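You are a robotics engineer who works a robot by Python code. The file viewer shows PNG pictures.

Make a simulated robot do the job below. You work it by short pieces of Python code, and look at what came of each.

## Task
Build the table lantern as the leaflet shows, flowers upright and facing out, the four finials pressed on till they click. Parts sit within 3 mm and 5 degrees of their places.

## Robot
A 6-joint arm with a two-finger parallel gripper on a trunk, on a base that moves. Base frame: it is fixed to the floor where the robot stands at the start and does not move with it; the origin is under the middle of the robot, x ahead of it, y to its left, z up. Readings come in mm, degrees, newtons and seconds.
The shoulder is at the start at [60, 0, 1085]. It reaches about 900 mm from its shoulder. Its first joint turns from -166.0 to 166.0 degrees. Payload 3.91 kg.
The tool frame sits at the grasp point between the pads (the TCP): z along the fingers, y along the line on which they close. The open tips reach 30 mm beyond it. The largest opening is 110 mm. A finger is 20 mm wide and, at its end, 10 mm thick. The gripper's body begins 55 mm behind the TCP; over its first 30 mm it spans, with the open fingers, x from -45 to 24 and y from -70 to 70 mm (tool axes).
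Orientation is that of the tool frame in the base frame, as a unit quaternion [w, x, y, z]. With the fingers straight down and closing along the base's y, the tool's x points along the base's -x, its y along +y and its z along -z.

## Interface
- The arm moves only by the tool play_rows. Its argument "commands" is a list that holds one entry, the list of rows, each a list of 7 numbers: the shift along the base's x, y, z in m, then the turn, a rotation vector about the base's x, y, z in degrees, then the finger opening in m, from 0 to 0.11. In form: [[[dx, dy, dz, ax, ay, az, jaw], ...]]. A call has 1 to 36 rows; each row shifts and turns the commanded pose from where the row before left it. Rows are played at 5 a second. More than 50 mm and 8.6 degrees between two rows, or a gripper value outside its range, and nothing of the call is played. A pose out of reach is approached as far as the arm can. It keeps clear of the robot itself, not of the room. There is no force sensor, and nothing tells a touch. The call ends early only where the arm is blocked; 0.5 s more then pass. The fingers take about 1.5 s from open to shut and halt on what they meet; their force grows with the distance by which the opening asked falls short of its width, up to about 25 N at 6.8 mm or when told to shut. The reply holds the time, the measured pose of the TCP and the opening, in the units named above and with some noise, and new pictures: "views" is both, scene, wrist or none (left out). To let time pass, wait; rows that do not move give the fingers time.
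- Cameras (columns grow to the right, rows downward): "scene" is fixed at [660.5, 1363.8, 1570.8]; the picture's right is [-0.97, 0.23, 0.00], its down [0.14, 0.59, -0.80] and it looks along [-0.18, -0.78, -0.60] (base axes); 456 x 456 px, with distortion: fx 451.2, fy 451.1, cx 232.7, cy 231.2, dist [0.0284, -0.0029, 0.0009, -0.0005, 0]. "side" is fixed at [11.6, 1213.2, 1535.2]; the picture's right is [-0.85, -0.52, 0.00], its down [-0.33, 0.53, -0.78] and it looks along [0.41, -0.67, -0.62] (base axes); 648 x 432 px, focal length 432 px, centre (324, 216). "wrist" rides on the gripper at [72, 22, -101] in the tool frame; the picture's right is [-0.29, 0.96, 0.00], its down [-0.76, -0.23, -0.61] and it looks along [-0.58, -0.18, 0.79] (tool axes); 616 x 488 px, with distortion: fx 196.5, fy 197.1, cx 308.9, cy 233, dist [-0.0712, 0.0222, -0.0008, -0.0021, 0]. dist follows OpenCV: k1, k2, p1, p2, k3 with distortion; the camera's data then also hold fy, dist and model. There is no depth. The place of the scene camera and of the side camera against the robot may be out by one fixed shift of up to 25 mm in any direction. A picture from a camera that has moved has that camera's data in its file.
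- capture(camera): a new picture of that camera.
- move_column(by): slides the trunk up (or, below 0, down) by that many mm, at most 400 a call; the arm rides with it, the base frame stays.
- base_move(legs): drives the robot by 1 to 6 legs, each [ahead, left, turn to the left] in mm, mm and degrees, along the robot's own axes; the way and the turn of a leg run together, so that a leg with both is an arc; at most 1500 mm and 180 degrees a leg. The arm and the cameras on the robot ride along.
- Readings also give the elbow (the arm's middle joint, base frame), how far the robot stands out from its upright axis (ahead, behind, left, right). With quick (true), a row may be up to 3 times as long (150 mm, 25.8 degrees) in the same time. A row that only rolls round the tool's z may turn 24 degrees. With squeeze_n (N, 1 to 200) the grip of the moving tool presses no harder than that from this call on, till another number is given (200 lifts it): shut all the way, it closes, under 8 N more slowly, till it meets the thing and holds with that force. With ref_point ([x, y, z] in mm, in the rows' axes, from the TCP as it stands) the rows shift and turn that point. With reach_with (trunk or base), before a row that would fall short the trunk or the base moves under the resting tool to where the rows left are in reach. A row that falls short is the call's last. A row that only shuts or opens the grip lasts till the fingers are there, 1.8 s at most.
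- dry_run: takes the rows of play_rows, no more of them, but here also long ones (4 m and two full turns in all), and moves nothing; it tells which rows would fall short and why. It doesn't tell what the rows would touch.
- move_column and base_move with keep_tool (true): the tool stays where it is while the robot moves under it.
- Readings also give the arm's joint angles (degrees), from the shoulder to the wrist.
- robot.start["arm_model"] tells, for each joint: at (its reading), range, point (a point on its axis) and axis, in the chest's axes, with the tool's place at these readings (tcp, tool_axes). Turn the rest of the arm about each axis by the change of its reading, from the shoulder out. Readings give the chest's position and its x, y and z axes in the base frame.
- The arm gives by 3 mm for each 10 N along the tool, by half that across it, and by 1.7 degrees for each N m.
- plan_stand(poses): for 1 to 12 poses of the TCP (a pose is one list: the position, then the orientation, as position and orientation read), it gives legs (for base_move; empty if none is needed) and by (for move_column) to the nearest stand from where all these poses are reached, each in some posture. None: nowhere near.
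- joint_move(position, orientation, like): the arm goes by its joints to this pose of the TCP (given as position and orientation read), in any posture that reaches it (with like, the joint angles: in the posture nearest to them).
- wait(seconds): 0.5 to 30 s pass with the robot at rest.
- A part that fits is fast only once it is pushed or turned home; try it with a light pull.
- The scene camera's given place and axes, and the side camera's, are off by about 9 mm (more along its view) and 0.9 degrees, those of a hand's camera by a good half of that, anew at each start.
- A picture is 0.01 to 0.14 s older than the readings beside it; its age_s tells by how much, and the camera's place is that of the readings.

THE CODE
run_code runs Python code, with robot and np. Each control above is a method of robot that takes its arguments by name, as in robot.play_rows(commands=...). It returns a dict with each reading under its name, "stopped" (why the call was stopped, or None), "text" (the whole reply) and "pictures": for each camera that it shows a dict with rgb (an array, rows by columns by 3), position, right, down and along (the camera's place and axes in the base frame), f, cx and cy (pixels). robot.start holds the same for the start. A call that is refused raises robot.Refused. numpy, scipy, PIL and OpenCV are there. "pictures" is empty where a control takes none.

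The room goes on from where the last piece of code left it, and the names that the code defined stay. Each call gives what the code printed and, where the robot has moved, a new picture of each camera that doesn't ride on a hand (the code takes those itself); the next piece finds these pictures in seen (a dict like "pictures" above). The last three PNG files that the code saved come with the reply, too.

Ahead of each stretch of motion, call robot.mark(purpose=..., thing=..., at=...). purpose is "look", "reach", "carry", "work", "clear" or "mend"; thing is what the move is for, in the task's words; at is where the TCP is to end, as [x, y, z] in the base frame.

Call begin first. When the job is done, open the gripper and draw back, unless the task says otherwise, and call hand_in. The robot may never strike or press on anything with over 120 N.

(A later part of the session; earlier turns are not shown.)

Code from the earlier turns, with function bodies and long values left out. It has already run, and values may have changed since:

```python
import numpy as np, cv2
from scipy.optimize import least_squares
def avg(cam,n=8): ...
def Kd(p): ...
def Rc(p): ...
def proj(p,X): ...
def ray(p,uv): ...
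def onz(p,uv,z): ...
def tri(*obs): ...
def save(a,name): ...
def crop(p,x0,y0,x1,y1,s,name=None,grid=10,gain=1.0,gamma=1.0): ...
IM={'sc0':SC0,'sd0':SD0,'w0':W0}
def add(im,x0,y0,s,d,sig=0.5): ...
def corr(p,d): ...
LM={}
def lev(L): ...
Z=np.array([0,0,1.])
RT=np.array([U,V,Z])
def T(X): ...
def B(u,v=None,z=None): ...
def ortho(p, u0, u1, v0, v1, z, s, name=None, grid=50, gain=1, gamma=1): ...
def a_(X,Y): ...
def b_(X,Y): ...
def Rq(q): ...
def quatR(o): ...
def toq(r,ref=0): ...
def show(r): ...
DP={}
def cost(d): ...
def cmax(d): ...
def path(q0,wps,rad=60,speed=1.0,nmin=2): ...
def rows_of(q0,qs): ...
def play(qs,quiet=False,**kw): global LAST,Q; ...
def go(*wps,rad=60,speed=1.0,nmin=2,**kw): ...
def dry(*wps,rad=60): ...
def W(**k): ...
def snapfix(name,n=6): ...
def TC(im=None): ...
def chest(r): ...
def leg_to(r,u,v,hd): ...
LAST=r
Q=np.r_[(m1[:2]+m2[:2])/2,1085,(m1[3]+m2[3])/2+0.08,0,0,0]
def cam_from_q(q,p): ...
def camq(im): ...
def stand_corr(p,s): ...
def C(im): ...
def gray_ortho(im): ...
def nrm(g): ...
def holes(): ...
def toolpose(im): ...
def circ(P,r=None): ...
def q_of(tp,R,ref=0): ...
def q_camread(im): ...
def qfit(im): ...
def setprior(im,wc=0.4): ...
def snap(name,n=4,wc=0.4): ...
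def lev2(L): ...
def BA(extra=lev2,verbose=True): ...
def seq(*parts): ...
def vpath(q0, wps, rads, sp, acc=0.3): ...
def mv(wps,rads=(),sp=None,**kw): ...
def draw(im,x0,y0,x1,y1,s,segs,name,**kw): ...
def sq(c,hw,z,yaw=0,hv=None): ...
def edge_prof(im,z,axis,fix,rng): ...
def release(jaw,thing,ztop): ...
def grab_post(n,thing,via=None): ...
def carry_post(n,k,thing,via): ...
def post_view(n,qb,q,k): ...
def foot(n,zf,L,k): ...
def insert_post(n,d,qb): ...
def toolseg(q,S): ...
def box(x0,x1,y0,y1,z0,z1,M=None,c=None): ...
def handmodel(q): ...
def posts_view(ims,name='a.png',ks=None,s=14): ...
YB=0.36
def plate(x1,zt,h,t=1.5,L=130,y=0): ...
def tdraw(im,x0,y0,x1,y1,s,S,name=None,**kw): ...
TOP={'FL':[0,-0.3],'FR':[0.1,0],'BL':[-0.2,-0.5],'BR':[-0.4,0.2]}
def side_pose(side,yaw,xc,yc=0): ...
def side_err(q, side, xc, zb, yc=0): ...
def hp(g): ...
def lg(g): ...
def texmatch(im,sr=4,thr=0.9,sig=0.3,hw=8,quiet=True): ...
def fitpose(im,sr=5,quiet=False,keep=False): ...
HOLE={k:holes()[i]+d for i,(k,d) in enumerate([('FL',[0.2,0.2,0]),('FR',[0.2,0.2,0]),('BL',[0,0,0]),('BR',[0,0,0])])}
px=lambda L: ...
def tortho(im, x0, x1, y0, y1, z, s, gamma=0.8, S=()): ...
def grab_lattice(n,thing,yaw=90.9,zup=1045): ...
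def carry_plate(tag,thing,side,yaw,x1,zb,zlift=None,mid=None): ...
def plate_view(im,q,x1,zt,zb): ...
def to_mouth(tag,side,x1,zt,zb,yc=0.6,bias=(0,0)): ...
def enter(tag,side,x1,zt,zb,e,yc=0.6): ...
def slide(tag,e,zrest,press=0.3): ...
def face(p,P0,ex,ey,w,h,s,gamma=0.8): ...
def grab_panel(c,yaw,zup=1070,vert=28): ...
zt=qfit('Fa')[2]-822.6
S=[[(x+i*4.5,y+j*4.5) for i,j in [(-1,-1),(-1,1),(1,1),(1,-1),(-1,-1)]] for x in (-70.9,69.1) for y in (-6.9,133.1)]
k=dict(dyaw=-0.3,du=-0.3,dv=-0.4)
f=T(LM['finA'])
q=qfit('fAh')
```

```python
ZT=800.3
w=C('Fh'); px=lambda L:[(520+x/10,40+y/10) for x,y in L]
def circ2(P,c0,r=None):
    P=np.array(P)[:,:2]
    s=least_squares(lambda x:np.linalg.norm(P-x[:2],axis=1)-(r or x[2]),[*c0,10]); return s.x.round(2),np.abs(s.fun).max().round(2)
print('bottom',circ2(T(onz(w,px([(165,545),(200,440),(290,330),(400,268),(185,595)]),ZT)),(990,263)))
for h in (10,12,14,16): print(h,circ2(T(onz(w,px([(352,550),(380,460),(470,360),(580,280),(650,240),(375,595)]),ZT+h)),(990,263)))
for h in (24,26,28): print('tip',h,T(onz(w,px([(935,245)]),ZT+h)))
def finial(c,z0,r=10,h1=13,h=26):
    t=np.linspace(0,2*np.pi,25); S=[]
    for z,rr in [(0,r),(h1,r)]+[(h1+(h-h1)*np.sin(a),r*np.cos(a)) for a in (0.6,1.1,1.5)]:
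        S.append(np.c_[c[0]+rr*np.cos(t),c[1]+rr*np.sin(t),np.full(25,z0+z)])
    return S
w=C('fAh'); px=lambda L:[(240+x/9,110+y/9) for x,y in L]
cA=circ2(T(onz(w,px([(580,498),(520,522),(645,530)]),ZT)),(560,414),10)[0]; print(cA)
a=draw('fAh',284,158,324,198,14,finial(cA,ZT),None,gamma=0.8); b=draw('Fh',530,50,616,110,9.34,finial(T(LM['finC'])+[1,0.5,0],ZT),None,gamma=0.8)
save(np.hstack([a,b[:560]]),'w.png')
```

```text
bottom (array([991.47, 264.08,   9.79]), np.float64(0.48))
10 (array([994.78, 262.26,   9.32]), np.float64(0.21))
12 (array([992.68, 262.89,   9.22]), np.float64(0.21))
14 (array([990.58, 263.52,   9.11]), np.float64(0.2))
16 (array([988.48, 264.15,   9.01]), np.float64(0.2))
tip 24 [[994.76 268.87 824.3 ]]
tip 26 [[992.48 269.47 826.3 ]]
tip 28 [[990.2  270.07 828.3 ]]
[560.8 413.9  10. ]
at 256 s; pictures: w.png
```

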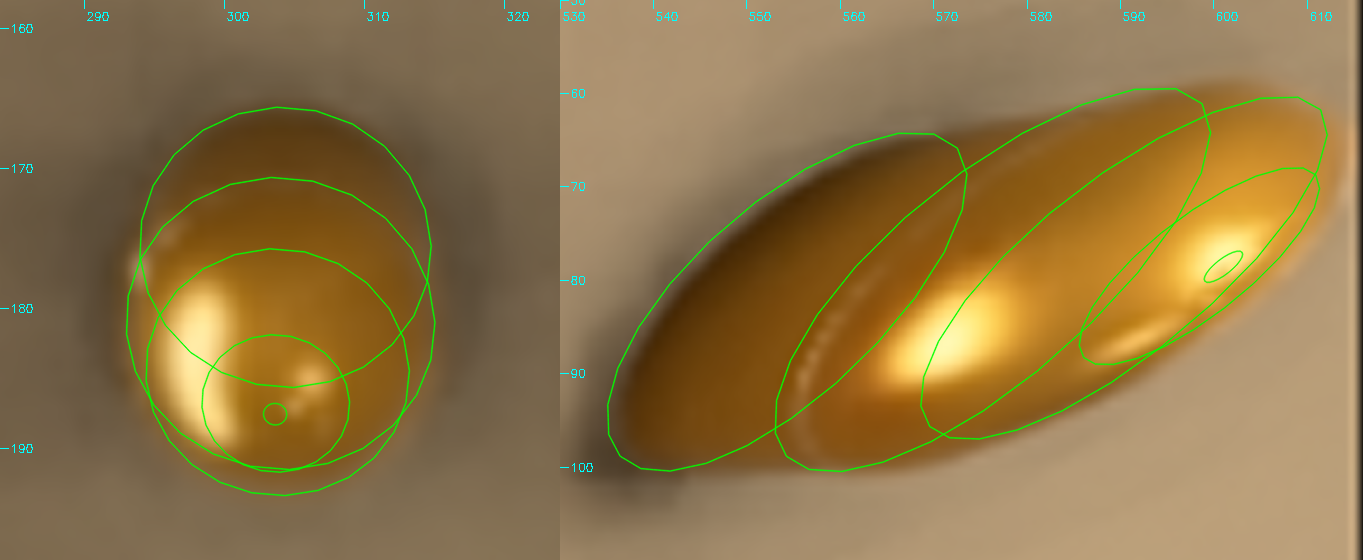

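```python
def fin_in_hand(im,zb,name=None):
    # foot circle of the held finial in the tool frame
    return tortho(im,-18,18,-18,18,zb,14,S=[[(10*np.cos(t),10*np.sin(t)) for t in np.linspace(0,2*np.pi,40)]])
mv([W(z=837.3,jaw=34)],[],[0.3])
snap('fAa',wc=0); qa=qfit('fAa'); print(qa)
play([W(jaw=0)],squeeze_n=200)
snap('fAb',wc=0); qb=qfit('fAb'); zb=(qa[2]+qb[2])/2-ZT; print(qb,zb)
save(np.hstack([fin_in_hand('fAa',zb),fin_in_hand('fAb',zb)]),'w.png')
```

```text
n 5 cmd [560.2 414.5 837.3 -90.    0.    0.   34. ] err [ 0.81  1.3  -1.6  -0.05 -0.28 -0.36] gap 34.2 J [-13.0, 55.3, 0.0, 115.8, 0.2, 9.3, 102.4] trunk 5.0 stop None
[561.37 416.16 835.03 -90.05  -0.22  -0.39]
n 1 cmd [560.2 414.5 837.3 -90.    0.    0.    0. ] err [ 0.92  0.96 -2.1  -0.05 -0.28 -0.36] gap 19.1 J [-12.9, 55.4, 0.0, 115.7, 0.0, 9.3, 102.5] trunk 5.0 stop None
[561.31 415.79 834.88 -90.04  -0.18  -0.37] 34.653745853563805
at 258 s; pictures: scene, side, w.png
```

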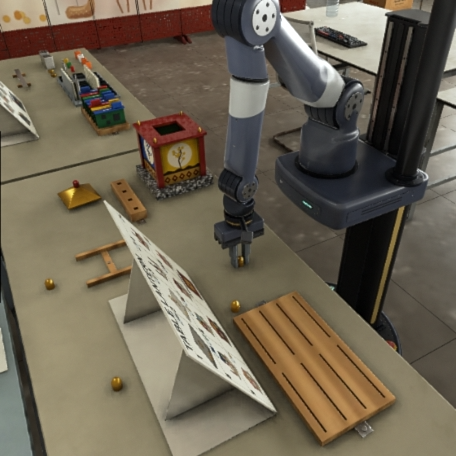

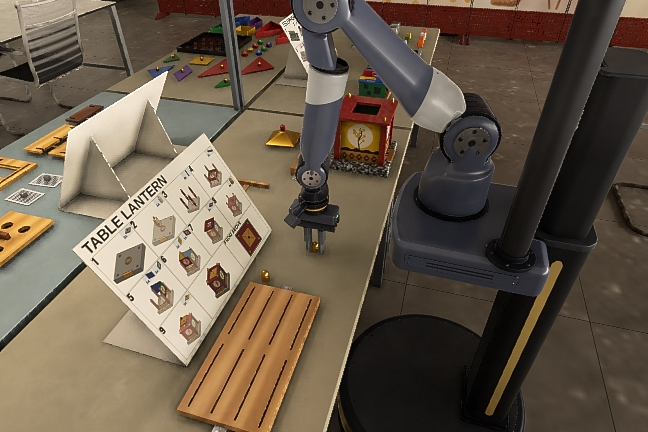

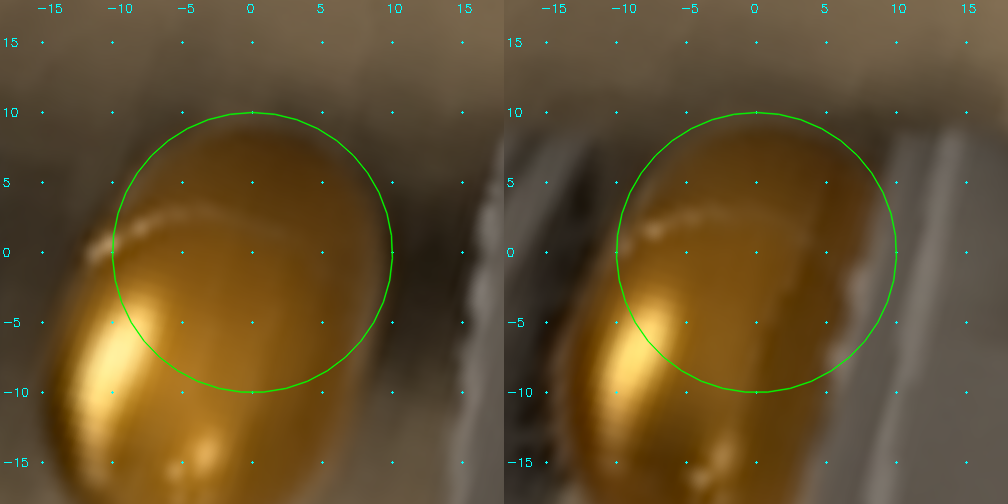

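```python
ZF=978.5; ZPIN=990.5
def pin_uv(k): return HOLE[k][:2]+TOP[k]
def carry_fin(tag,k,yaw,fc,zb,via,lean=0,thing='finial'):
    R=RT@Rq([0,0,0,yaw,lean,0]); off=R@[fc[0],fc[1],zb]; p=pin_uv(k)
    e=[p[0]-off[0],p[1]-off[1]]; zh=ZPIN+30-off[2]+2
    robot.mark(purpose='carry',thing=thing,at=B(e[0],e[1],ZF-off[2]).tolist())
    wps=via+[[*e,zh+18,yaw,lean,0,0],[*e,zh,yaw,lean,0,0]]
    mv(wps,[(70,70)]*len(via)+[(50,15)],[0.7]+[1]*len(via)+[0.25])
    snap(tag+'c'); q=fitpose(tag+'c'); return q
def pin_view(im,q,fc,zb):
    R=RT@Rq(q); zt=(R.T@(np.r_[q[:2],ZPIN]-q[:3]))[2]
    c=lambda r:[(fc[0]+r*np.cos(t),fc[1]+r*np.sin(t)) for t in np.linspace(0,2*np.pi,40)]
    save(np.hstack([tortho(im,-22,22,-22,22,zb,10.5,S=[c(10)]),tortho(im,-22,22,-22,22,zt,10.5,S=[c(1.5)]),tortho(im,-22,22,-22,22,zt+12,10.5,S=[c(4),[(fc[0]+i*15,fc[1]+j*15) for i,j in [(-1,-1),(-1,1),(1,1),(1,-1),(-1,-1)]]])]),'w.png')
    print('pin in tool (predicted)',[R.T@(np.r_[pin_uv(k),ZPIN]-q[:3]) for k in HOLE if np.hypot(*(pin_uv(k)-q[:2]))<40])
fc=(-0.7,0.4)
q=carry_fin('fA','BR',-90,fc,zb,[W(z=1000,dv=-20),[600,120,1076,-90,0,0,0]],thing='first finial'); print(q); pin_view('fAc',q,fc,zb)
crop(IM['fAc'],130,0,480,280,4,'a.png',grid=20)
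```

```text
n 21 cmd [ 612.6 -121.8 1057.2  -90.     0.     0.     0. ] err [ 2.12  1.36 -3.45  0.11 -0.05 -0.25] gap 19.1 J [52.8, 53.1, 0.0, 53.9, -0.2, 73.2, 36.8] trunk 5.0 stop None
fAc too few 1
[ 613.57 -120.74 1055.38  -89.98   -0.01   -0.17]
pin in tool (predicted) [array([-1.71, -0.41, 64.88])]
at 263 s; pictures: scene, side, w.png, a.png
```

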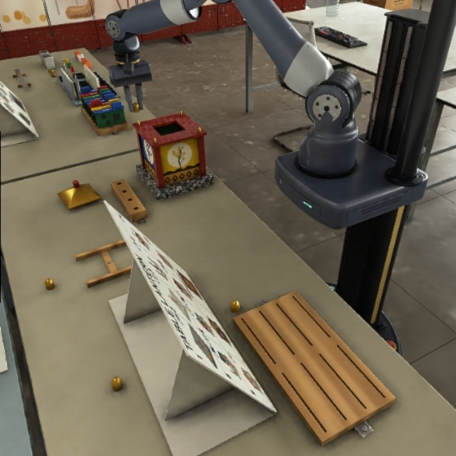

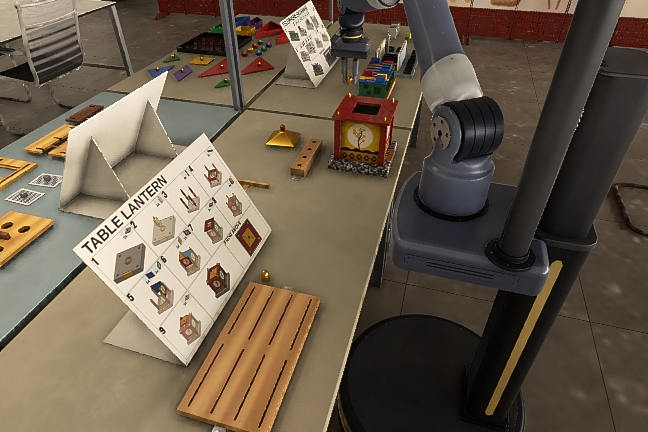

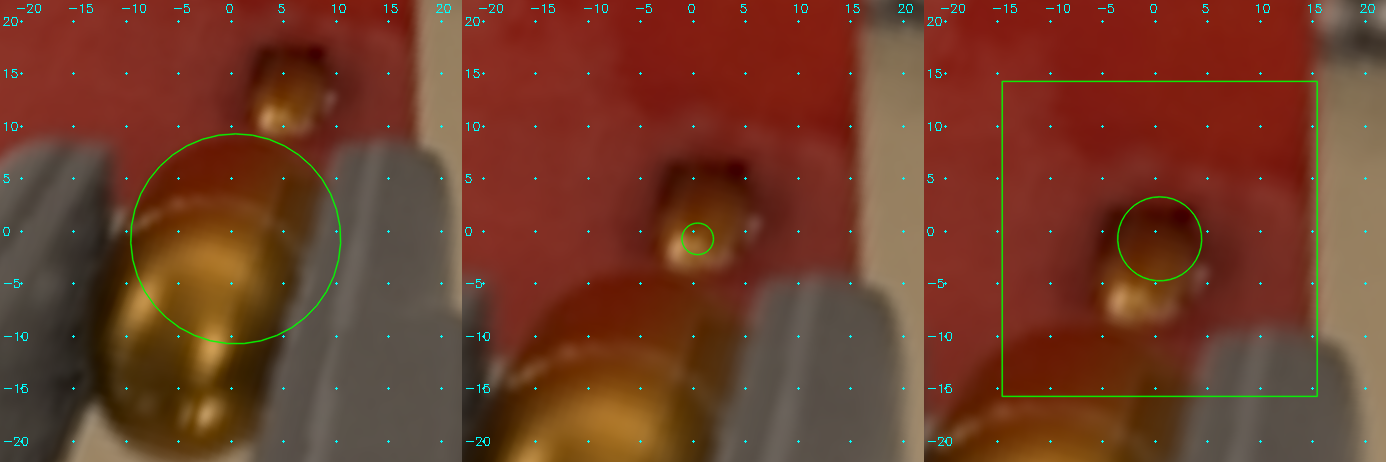

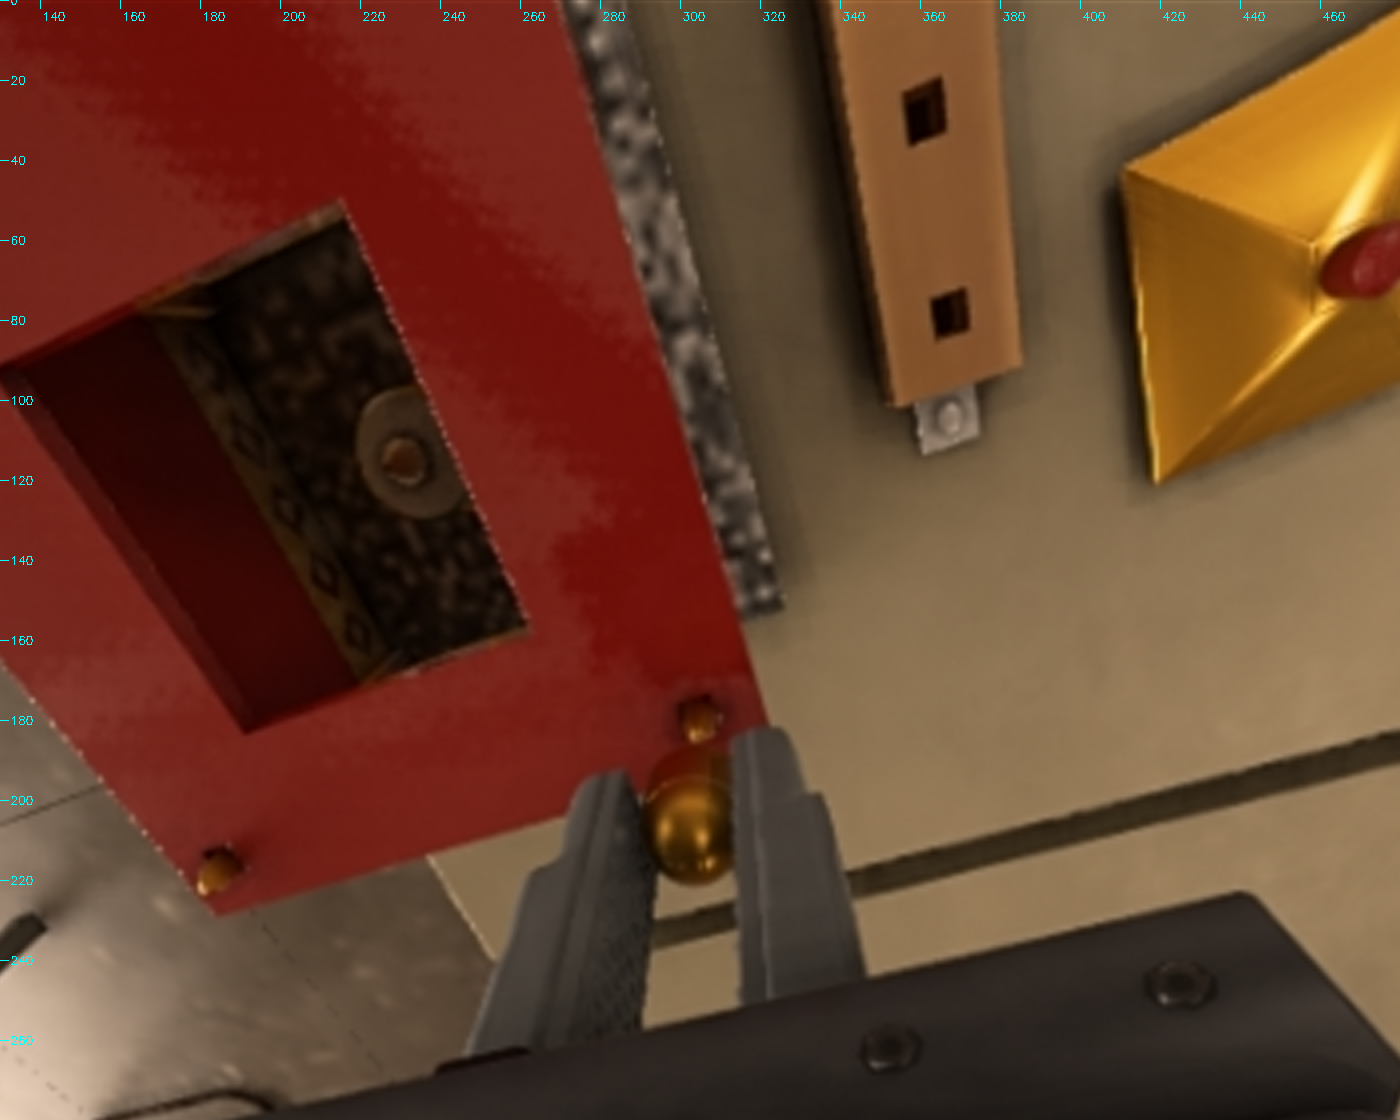

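```python
FC=np.mean([pin_uv(k) for k in HOLE],0); print(FC)
def frame_pts(cam):
    a=np.radians(YB); R2=np.array([[np.cos(a),-np.sin(a)],[np.sin(a),np.cos(a)]]); c=R2.T@(cam[:2]-FC); P=[];N=[]
    for hw,sg in ((85,1),(40,-1)):
        for ax in (0,1):
            for s in (-1,1):
                n=np.zeros(2); n[ax]=s*sg   # points away from the material
                wall=(c[ax]-s*hw)*n[ax]>0
                if wall and sg<0: continue
                for t in np.arange(-hw+4,hw-3,4.):
                    p=np.zeros(2); p[ax]=s*hw; p[1-ax]=t
                    P.append([*(FC+R2@p),ZF-8*wall]); N.append([*(R2@n),0])
    return B(np.array(P)),B(np.array(N))
def framefit(im,quiet=False,name=None,sp=1.5):
    rgb=IM[im]['rgb'].astype(np.float32); red=rgb[...,0]-rgb[...,1]; rr=(rgb[...,0]-rgb[...,1])/(rgb[...,0]+15)
    DP.pop(im,None); p0=C(im); d=np.zeros(6); P,N=frame_pts(T(p0['position']))
    for sr in (5,2.5,2):
        p=corr(p0,d); c=(P-p['position'])@Rc(p).T; ok=(c[:,2]>0)&(np.hypot(c[:,0],c[:,1])<1.7*c[:,2])
        Pp=P[ok]; uv=proj(p,Pp); tang=proj(p,Pp+np.cross(N[ok],Z))-uv; n=np.c_[-tang[:,1],tang[:,0]]; n/=np.linalg.norm(n,axis=1,keepdims=True)
        n*=np.sign(np.sum(n*(proj(p,Pp+N[ok])-uv),1))[:,None]
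        t=np.arange(-sr-2,sr+2.01,0.1); X=(uv[:,None,:]+t[None,:,None]*n[:,None,:]).astype(np.float32)
        pr=cv2.remap(red,X[...,0],X[...,1],cv2.INTER_CUBIC); r2=cv2.remap(rr,X[...,0],X[...,1],cv2.INTER_LINEAR)
        g=-np.gradient(cv2.GaussianBlur(pr,(21,1),4,sigmaY=0.01),axis=1)*10; j=g[:,20:-20].argmax(1)+20; ii=np.arange(len(j))
        good=(g[ii,j]>12)&(j>20)&(j<len(t)-21)&(uv[:,0]>8)&(uv[:,0]<607)&(uv[:,1]>8)&(uv[:,1]<300)&(r2[ii,j-18]>0.3)&(pr[ii,j+18]<0.62*pr[ii,j-18])
        m=uv+t[j][:,None]*n
        fn=lambda x:np.r_[np.sum((proj(corr(p0,x),Pp[good])-m[good])*n[good],1)/0.3,x/np.array([sp,sp,sp,.1,.1,.1])]
        s=least_squares(fn,d,loss='soft_l1' if sr>3 else 'cauchy',f_scale=1.5); d=s.x
    DP[im]=d; q=qfit(im)
    if not quiet: print(im,'n',good.sum(),'med',np.median(np.abs(s.fun[:-6]*.3)).round(2),'fit',q,'-cmd',q-IM[im]['cmd'][:6],'-prior',(q-IM[im]['q'][:6])[:3])
    if name:
        o=crop(IM[im],0,0,616,300,2.3,None,grid=0)
        for x in m[good]: cv2.circle(o,tuple((x*2.3).round().astype(int)),2,(0,255,0),-1)
        save(o,name)
    return q
def pin_err(q,k,fc,zb):
    P=q[:3]+RT@Rq(q)@[fc[0],fc[1],zb]; return np.r_[pin_uv(k)-P[:2],P[2]-ZF]
q=framefit('fAc',name='a.png'); print(pin_err(q,'BR',fc,zb)); pin_view('fAc',q,fc,zb)
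```

```text
[543.03 -53.2 ]
fAc n 117 med 0.14 fit [ 614.3  -120.59 1053.6   -89.55    0.11   -0.52] -cmd [ 1.74  1.16 -3.55  0.45  0.11 -0.52] -prior [ 0.73  0.15 -1.78]
[-1.43 -1.23 40.45]
pin in tool (predicted) [array([-1.97, -0.78, 63.11])]
at 263 s; pictures: a.png, w.png
```

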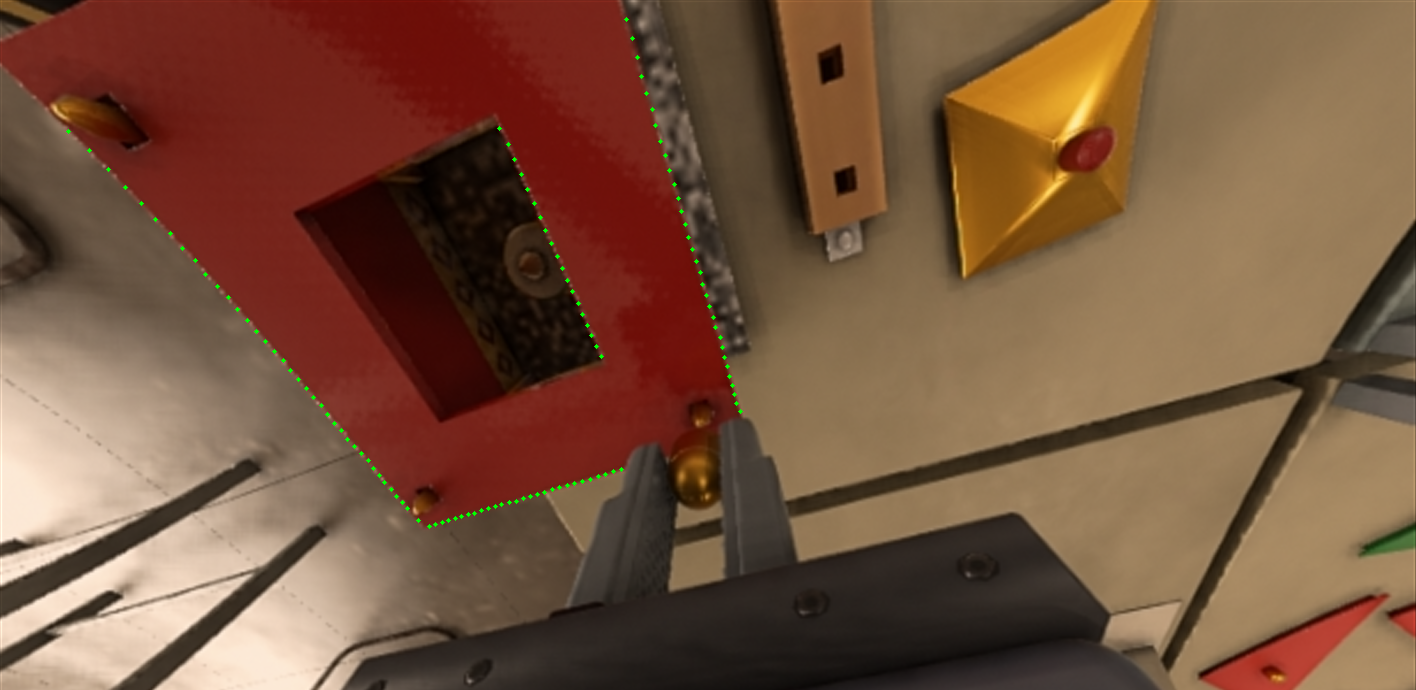

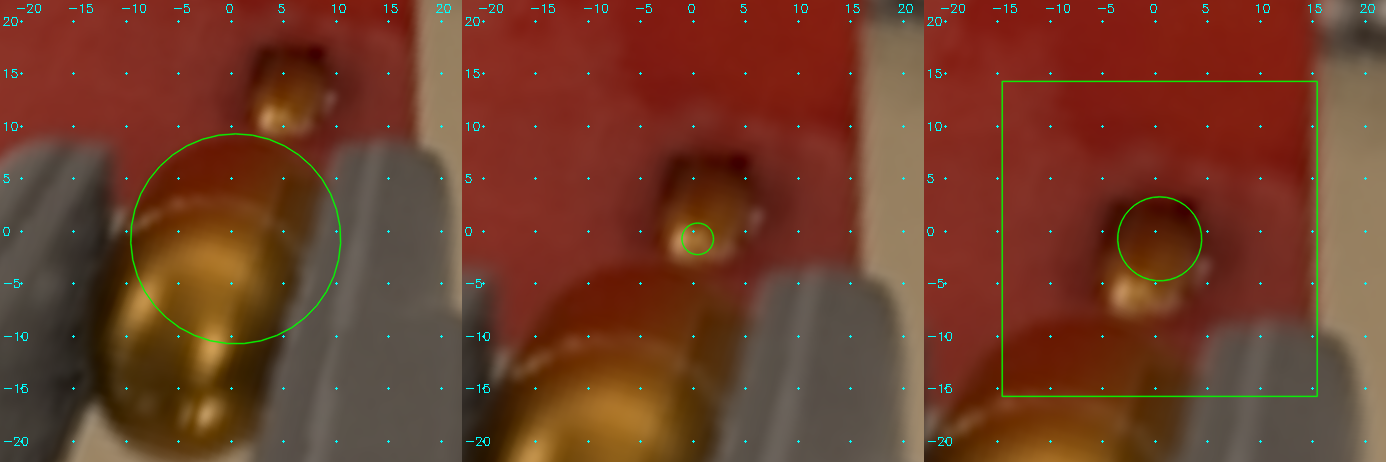

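```python
FY=0.03
_fp=frame_pts
def frame_pts(cam):
    global YB
    y=YB; YB=FY; r=_fp(cam); YB=y; return r
def pin_uv(k):
    a=np.radians(FY); R2=np.array([[np.cos(a),-np.sin(a)],[np.sin(a),np.cos(a)]])
    return FC+R2@np.array({'FL':(-70,70),'FR':(-70,-70),'BL':(70,70),'BR':(70,-70)}[k])
q=framefit('fAc'); e=pin_err(q,'BR',fc,zb); print(e)
def to_tip(tag,k,e,fc,zb):
    kk=dict(du=.6*e[0],dv=.6*e[1])
    mv([W(dz=-6,**kk),W(dz=15-e[2],**kk)],[3],[0.1,0.2],quiet=True)
    snap(tag+'d'); q=framefit(tag+'d'); e=pin_err(q,k,fc,zb); print('at tip',e); return q,e
q,e=to_tip('fA','BR',e,fc,zb); pin_view('fAd',q,fc,zb)
```

```text
fAc n 117 med 0.16 fit [ 613.84 -120.74 1054.04  -89.86    0.04   -0.39] -cmd [ 1.27  1.01 -3.12  0.14  0.04 -0.39] -prior [ 0.27 -0.   -1.34]
[-0.94 -1.75 40.88]
fAd n 106 med 0.11 fit [ 612.32 -120.6  1027.91  -89.94    0.1    -0.5 ] -cmd [ 0.31  2.21 -3.37  0.06  0.1  -0.5 ] -prior [-0.38  0.11 -1.6 ]
at tip [ 0.65 -1.93 14.75]
pin in tool (predicted) [array([-2.64,  1.07, 37.39])]
at 264 s; pictures: scene, side, w.png
```

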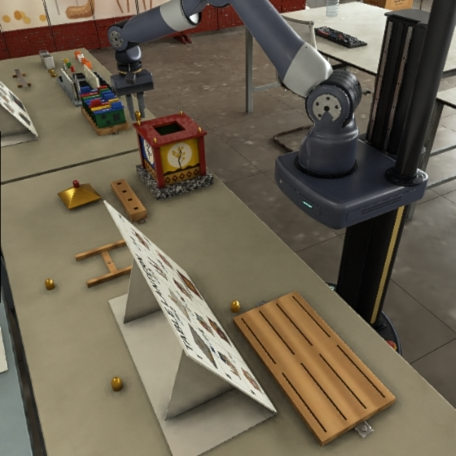

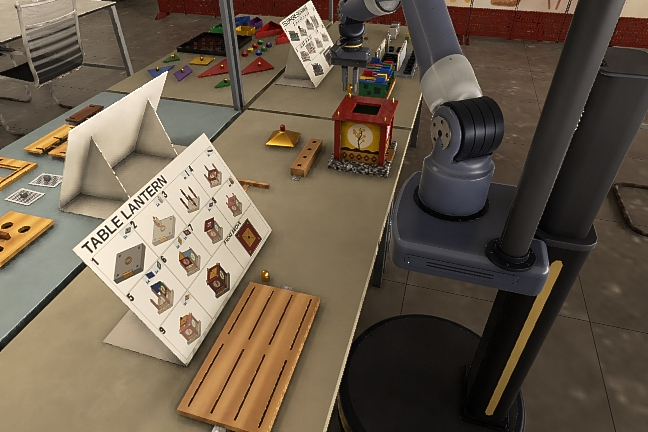

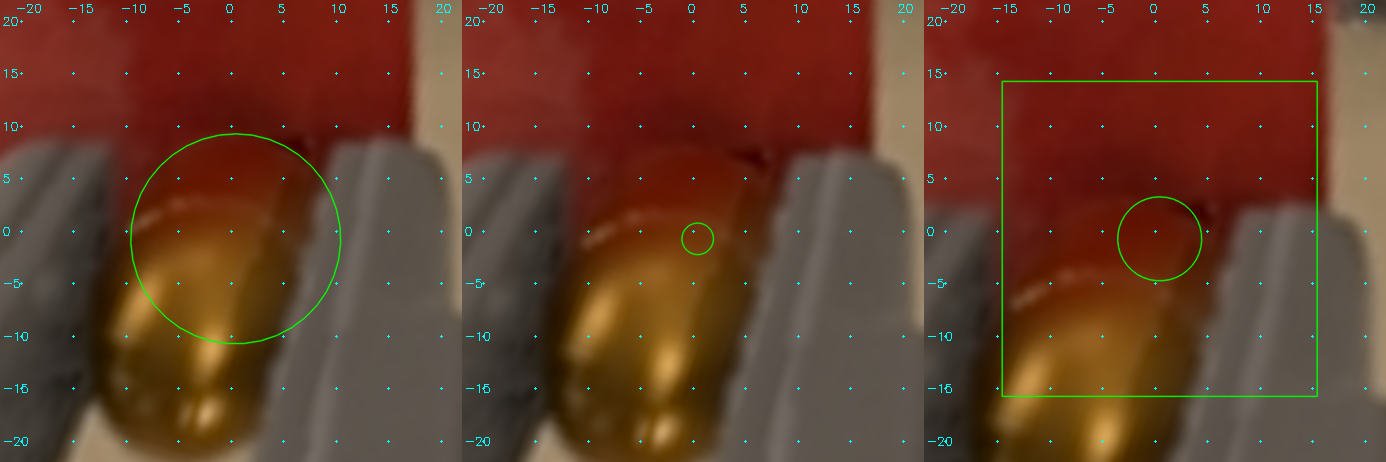

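```python
def fin_slip(im,ref):
    # shift of the finial in the picture, in mm along the tool (up = positive)
    g=lambda i:cv2.resize(IM[i]['rgb'][192:226,290:314].astype(np.float32)[...,1],None,fx=8,fy=8,interpolation=cv2.INTER_CUBIC)
    a,b=g(ref),g(im); t=a[56:-24,24:-24]; c=cv2.matchTemplate(b,t,cv2.TM_CCOEFF_NORMED); iy,ix=np.unravel_index(c.argmax(),c.shape)
    return round((iy-56)/8/0.62,2),round((ix-24)/8,2),round(float(c.max()),2)
def status(tag,im,k,fc,zb):
    snap(im,wc=0); q=framefit(im,quiet=True); e=pin_err(q,k,fc,zb); p=IM[im]['q']
    print(im,'cmd z',round(Q[2],1),'fit-cmd',(q-Q[:6]),'read z-cmd',round(p[2]-Q[2],2),'err/gap',e,'slip',fin_slip(im,tag+'d'),'jaw',LAST['finger_gap']); return q,e
kk=dict(du=0.5,dv=-1.0)
play([W(dz=-d,**kk) for d in (0.5,2.5,5,8,10)],quiet=True)
q,e=status('fA','fAe','BR',fc,zb)
save(np.hstack([crop(IM[i],275,165,330,230,9,None,gamma=.75) for i in ['fAd','fAe']]),'w.png')
```

```text
fAe cmd z 1021.3 fit-cmd [-0.31  1.76 -2.57  0.05  0.14 -0.48] read z-cmd -1.93 err/gap [ 0.76 -0.51  5.54] slip (np.float64(0.0), np.float64(0.0), 0.99) jaw 19.1
at 266 s; pictures: scene, side, w.png
```

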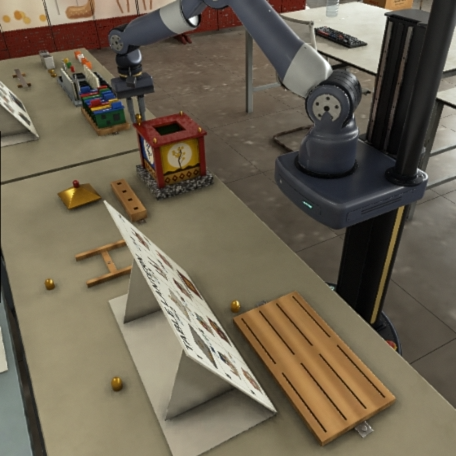

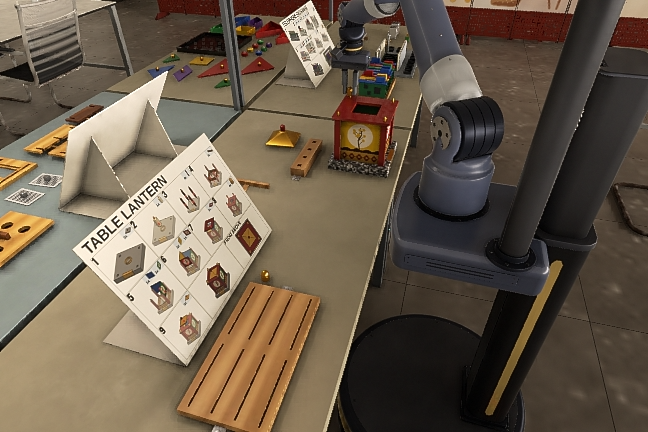

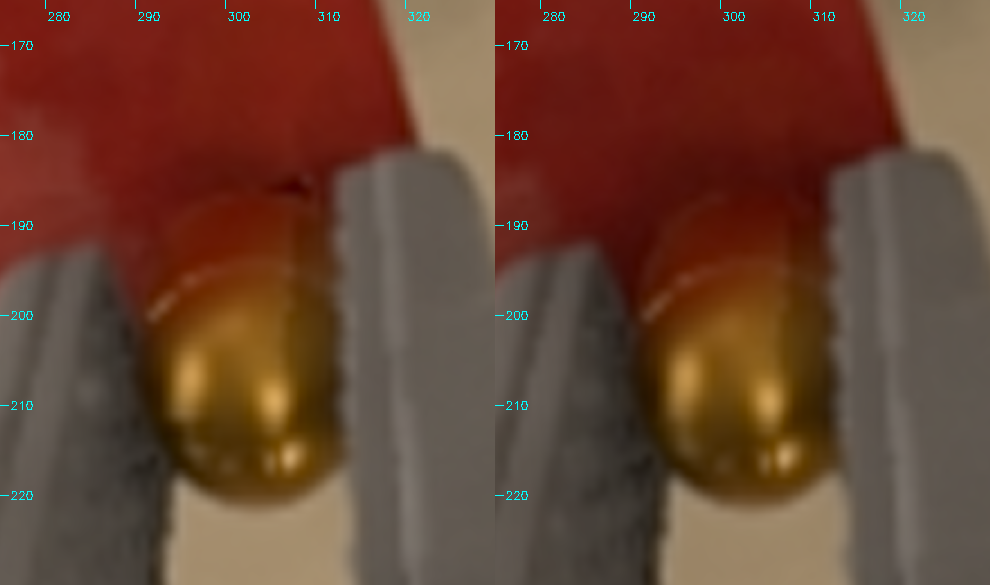

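```python
robot.mark(purpose='work',thing='first finial',at=B(Q[0],Q[1],ZF+zb).tolist())
play([W(dz=-d,du=0.2) for d in (2.5,5,7.5,9.3)],quiet=True)
q,e=status('fA','fAf','BR',fc,zb)
save(np.hstack([crop(IM[i],275,165,330,230,9,None,gamma=.75) for i in ['fAe','fAf']]),'w.png')
```

```text
fAf cmd z 1012.0 fit-cmd [-0.04  1.91  0.06  0.12 -0.1  -0.34] read z-cmd 0.14 err/gap [ 0.21 -0.51 -1.12] slip (np.float64(0.0), np.float64(0.0), 0.98) jaw 19.1
at 267 s; pictures: scene, side, w.png
```

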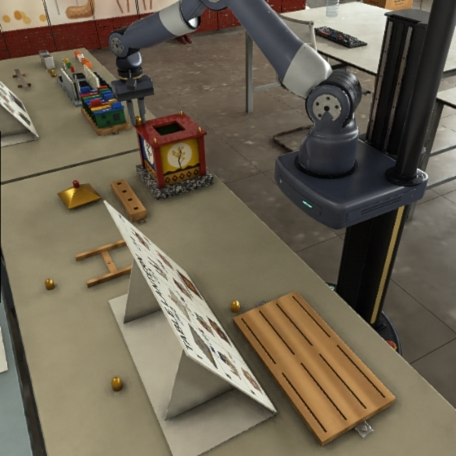

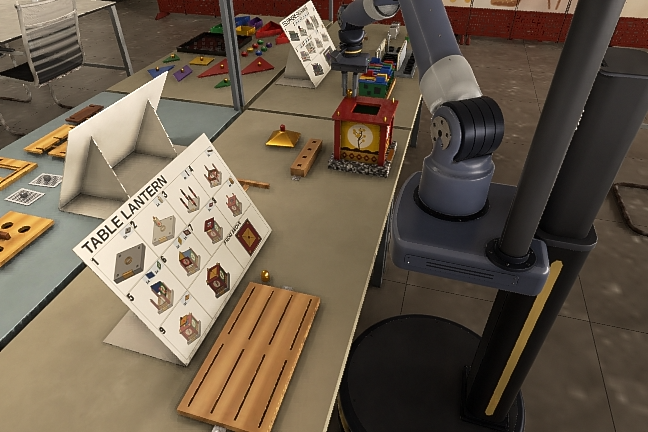

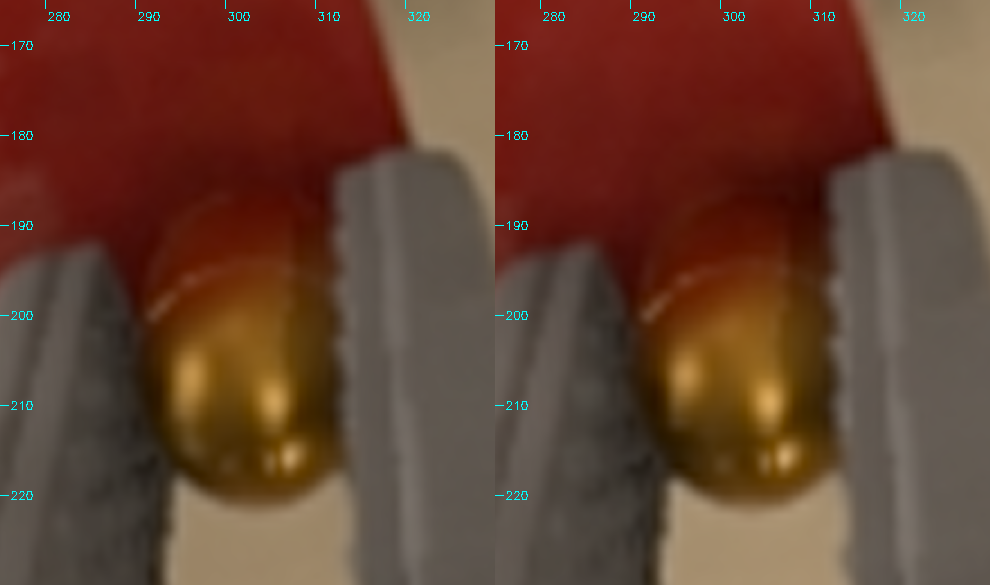

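```python
play([W(dz=-d) for d in (2.5,4.5,4.5)],quiet=True)
q,e=status('fA','fAg','BR',fc,zb)
zs=ZF+zb-1.1
play([W(z=z) for z in (1011,1014.5,zs+2.5+1.5,zs+2.5+3,zs+2.5+3)],quiet=True)
q,e=status('fA','fAp','BR',fc,zb)
save(np.hstack([crop(IM[i],275,165,330,230,8,None,gamma=.75) for i in ['fAf','fAg','fAp']]),'w.png')
snapfix('fAp',6)
save(np.hstack([crop(IM['scFf'],125,100,175,175,9,None,gamma=.8),crop(IM['scfAp'],125,100,175,175,9,None,gamma=.8)]),'a.png')
```

```text
fAg cmd z 1007.5 fit-cmd [-0.24  1.54  4.09 -0.02 -0.18 -0.32] read z-cmd 4.61 err/gap [ 0.39 -0.1  -1.59] slip (np.float64(0.2), np.float64(0.0), 0.99) jaw 19.1
fAp cmd z 1017.6 fit-cmd [-0.06  1.86 -5.69  0.07 -0.01 -0.36] read z-cmd -4.76 err/gap [ 0.24 -0.52 -1.29] slip (np.float64(0.2), np.float64(0.12), 0.96) jaw 19.1
at 268 s; pictures: scene, side, w.png, a.png
```

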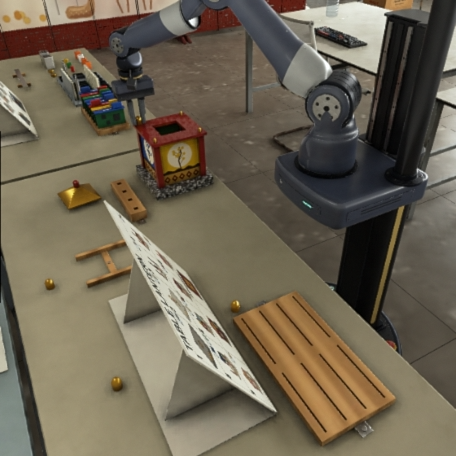

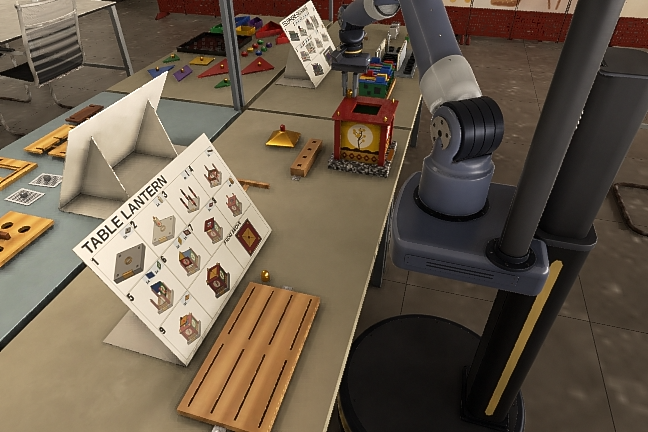

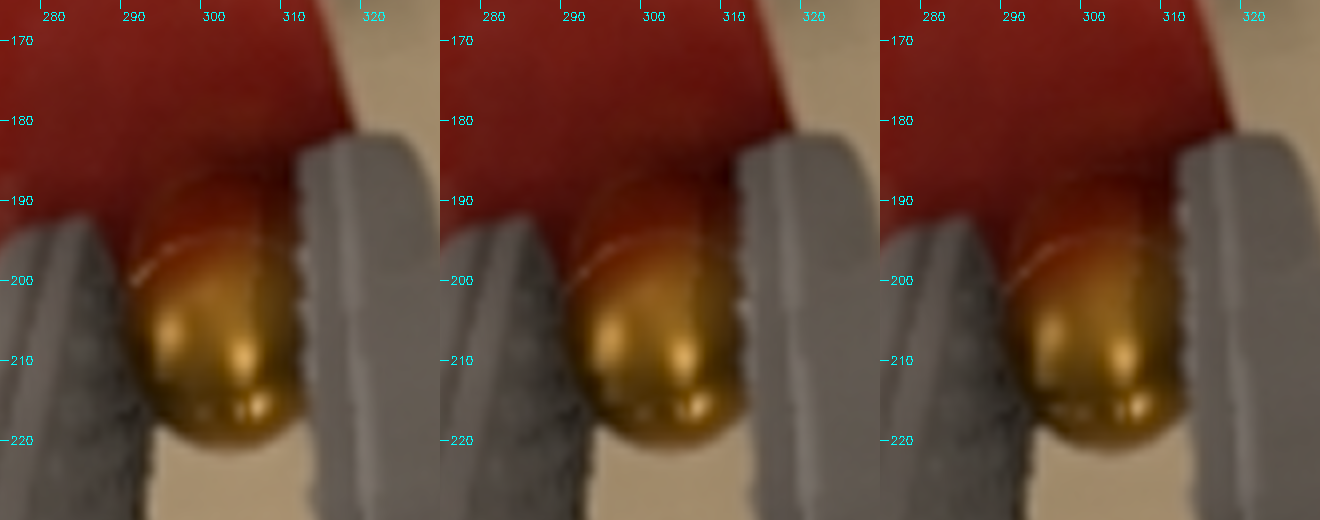

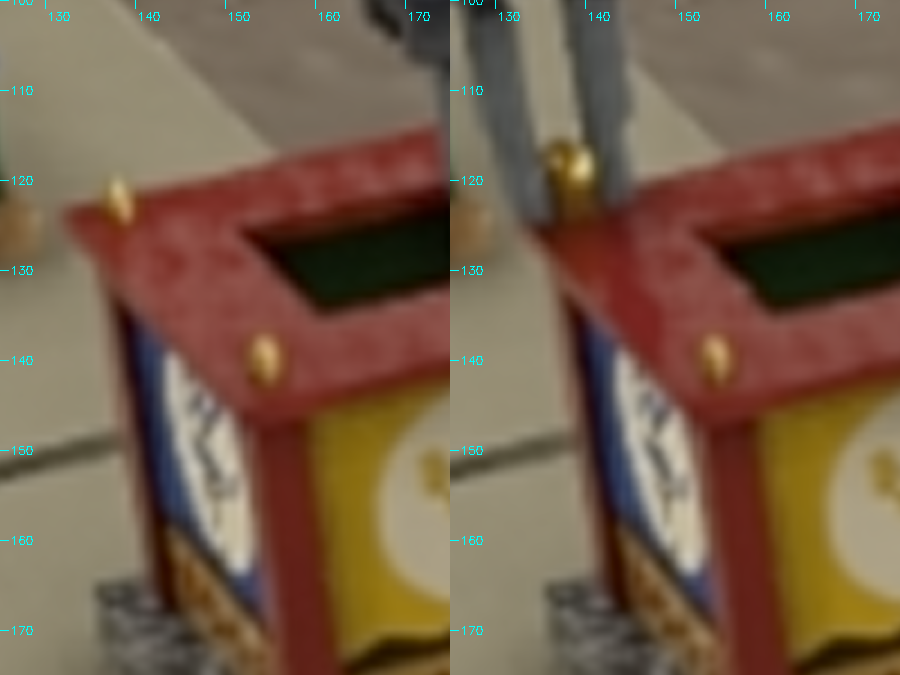

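```python
play([W(dz=1.5)]*2,quiet=True)
q,e=status('fA','fAq','BR',fc,zb)
```

```text
fAq cmd z 1019.1 fit-cmd [ 0.06  0.94 -7.31  0.15  0.69 -0.56] read z-cmd -3.83 err/gap [ 0.23 -0.02 -1.42] slip (np.float64(0.2), np.float64(0.0), 0.99) jaw 19.1
at 269 s; pictures: scene, side
```

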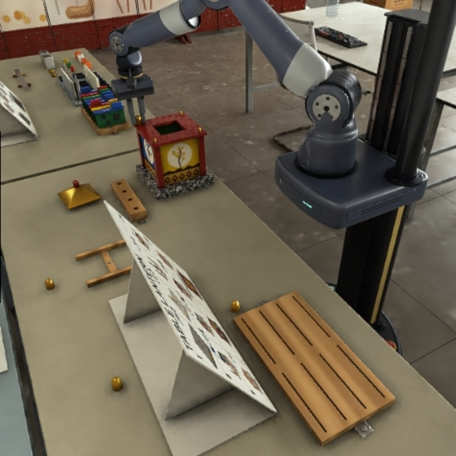

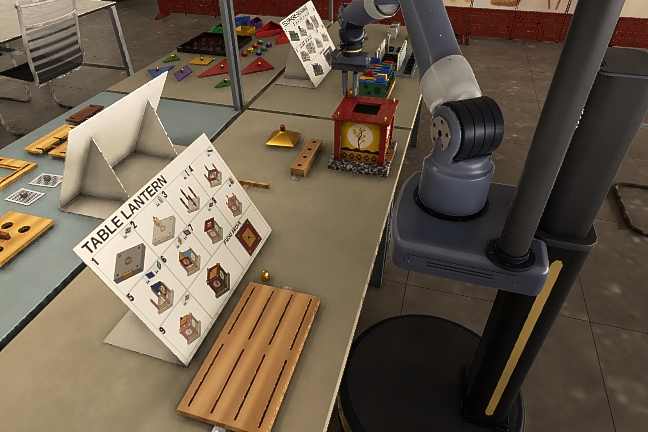

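```python
play([W(z=z) for z in (1016,1013.5,1012.5)],quiet=True)
q,e=status('fA','fAr','BR',fc,zb)
release(34,'first finial',1060)
def reach_fin(tag,f,yaw,via,thing,lean=0,zh=880):
    robot.mark(purpose='reach',thing=thing,at=B(f[0],f[1],835).tolist())
    mv([W(z=1075)]+via+[[f[0],f[1],960,yaw,lean,0,38],[f[0],f[1],zh,yaw,lean,0,38]],[(25,50)]+[100]*len(via)+[(50,50)],[0.6]+[1]*(len(via)+1)+[0.4])
    snap(tag+'h',wc=0.1); q=qfit(tag+'h'); print(q)
    save(tortho(tag+'h',-22,22,-22,22,q[2]-ZT,14,S=[[(10*np.cos(t),10*np.sin(t)) for t in np.linspace(0,2*np.pi,40)]]),'w.png'); return q
f=T(LM['finB']); q=reach_fin('fB',f,-90,[[620,380,1050,-90,0,0,38]],'second finial')
```

```text
fAr cmd z 1012.5 fit-cmd [-0.19  1.25 -0.87  0.06 -0.04 -0.36] read z-cmd -0.41 err/gap [ 0.37  0.1  -1.53] slip (np.float64(0.2), np.float64(0.0), 0.98) jaw 19.1
n 23 cmd [642.  541.6 880.  -90.    0.    0.   38. ] err [ 1.78  0.37 -3.2   0.11 -0.05 -0.25] gap 37.3 J [-27.3, 53.7, 0.0, 95.0, 0.2, 31.5, 116.7] trunk 5.0 stop None
[643.39 542.24 876.76 -89.99  -0.02  -0.24]
at 276 s; pictures: scene, side, w.png
```

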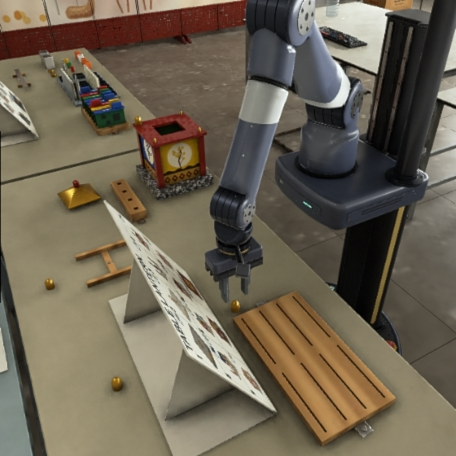

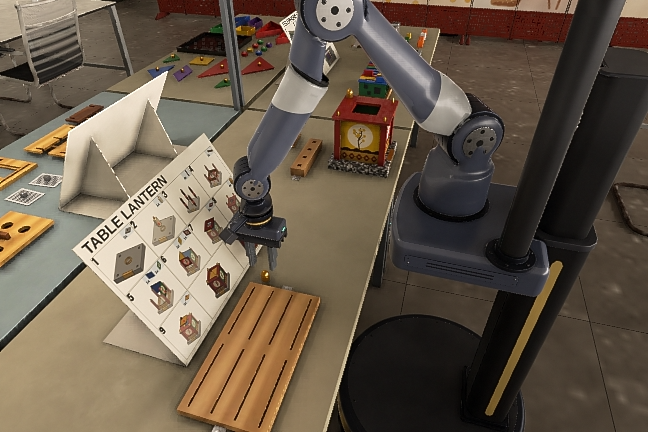

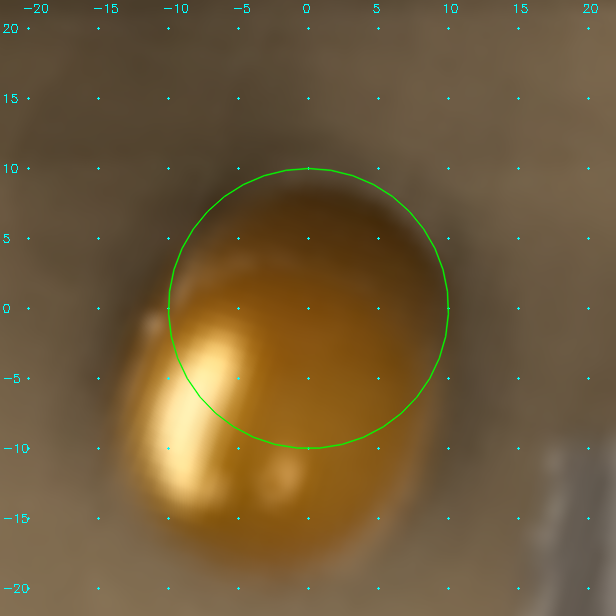

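```python
def grip_fin(tag,du=0,dv=0,z=837.8):
    mv([W(z=z,jaw=34,du=du,dv=dv)],[],[0.3],quiet=True)
    snap(tag+'a',wc=0); qa=qfit(tag+'a')
    play([W(jaw=0)],quiet=True); print('gap',LAST['finger_gap'])
    snap(tag+'b',wc=0); qb=qfit(tag+'b'); zb=(qa[2]+qb[2])/2-ZT; print(qb,zb)
    save(np.hstack([fin_in_hand(tag+'a',zb),fin_in_hand(tag+'b',zb)]),'a.png'); return zb
zb=grip_fin('fB',du=0.3,dv=-0.6)
fc=(-0.6,0.4)
if 17<LAST['finger_gap']<21:
    q=carry_fin('fB','FR',-90,fc,zb,[W(z=1000,dv=-20,du=-15),[540,150,1076,-90,0,0,0]],thing='second finial')
    q=framefit('fBc'); print(pin_err(q,'FR',fc,zb)); pin_view('fBc',q,fc,zb)
```

```text
gap 18.8
[643.45 542.45 835.85 -90.07  -0.19  -0.42] 35.28037198024208
n 24 cmd [ 472.7 -122.6 1057.8  -90.     0.     0.     0. ] err [ 1.89  1.28 -3.88 -0.05 -0.12 -0.34] gap 18.8 J [65.5, 42.7, 0.0, 73.1, -0.4, 64.2, 24.3] trunk 5.0 stop None
fBc n 14 rms 0.095 fit [ 472.62 -121.47 1054.89  -90.03   -0.04   -0.31] -cmd [-0.05  1.17 -2.89 -0.03 -0.04 -0.31]
fBc n 88 med 0.11 fit [ 472.19 -122.02 1051.48  -89.87   -0.29    0.37] -cmd [-0.48  0.63 -6.3   0.13 -0.29  0.37] -prior [-1.4  -0.19 -3.73]
[ 0.25 -0.45 37.7 ]
pin in tool (predicted) [array([-0.92,  0.48, 60.99])]
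at 284 s; pictures: scene, side, a.png, w.png
```

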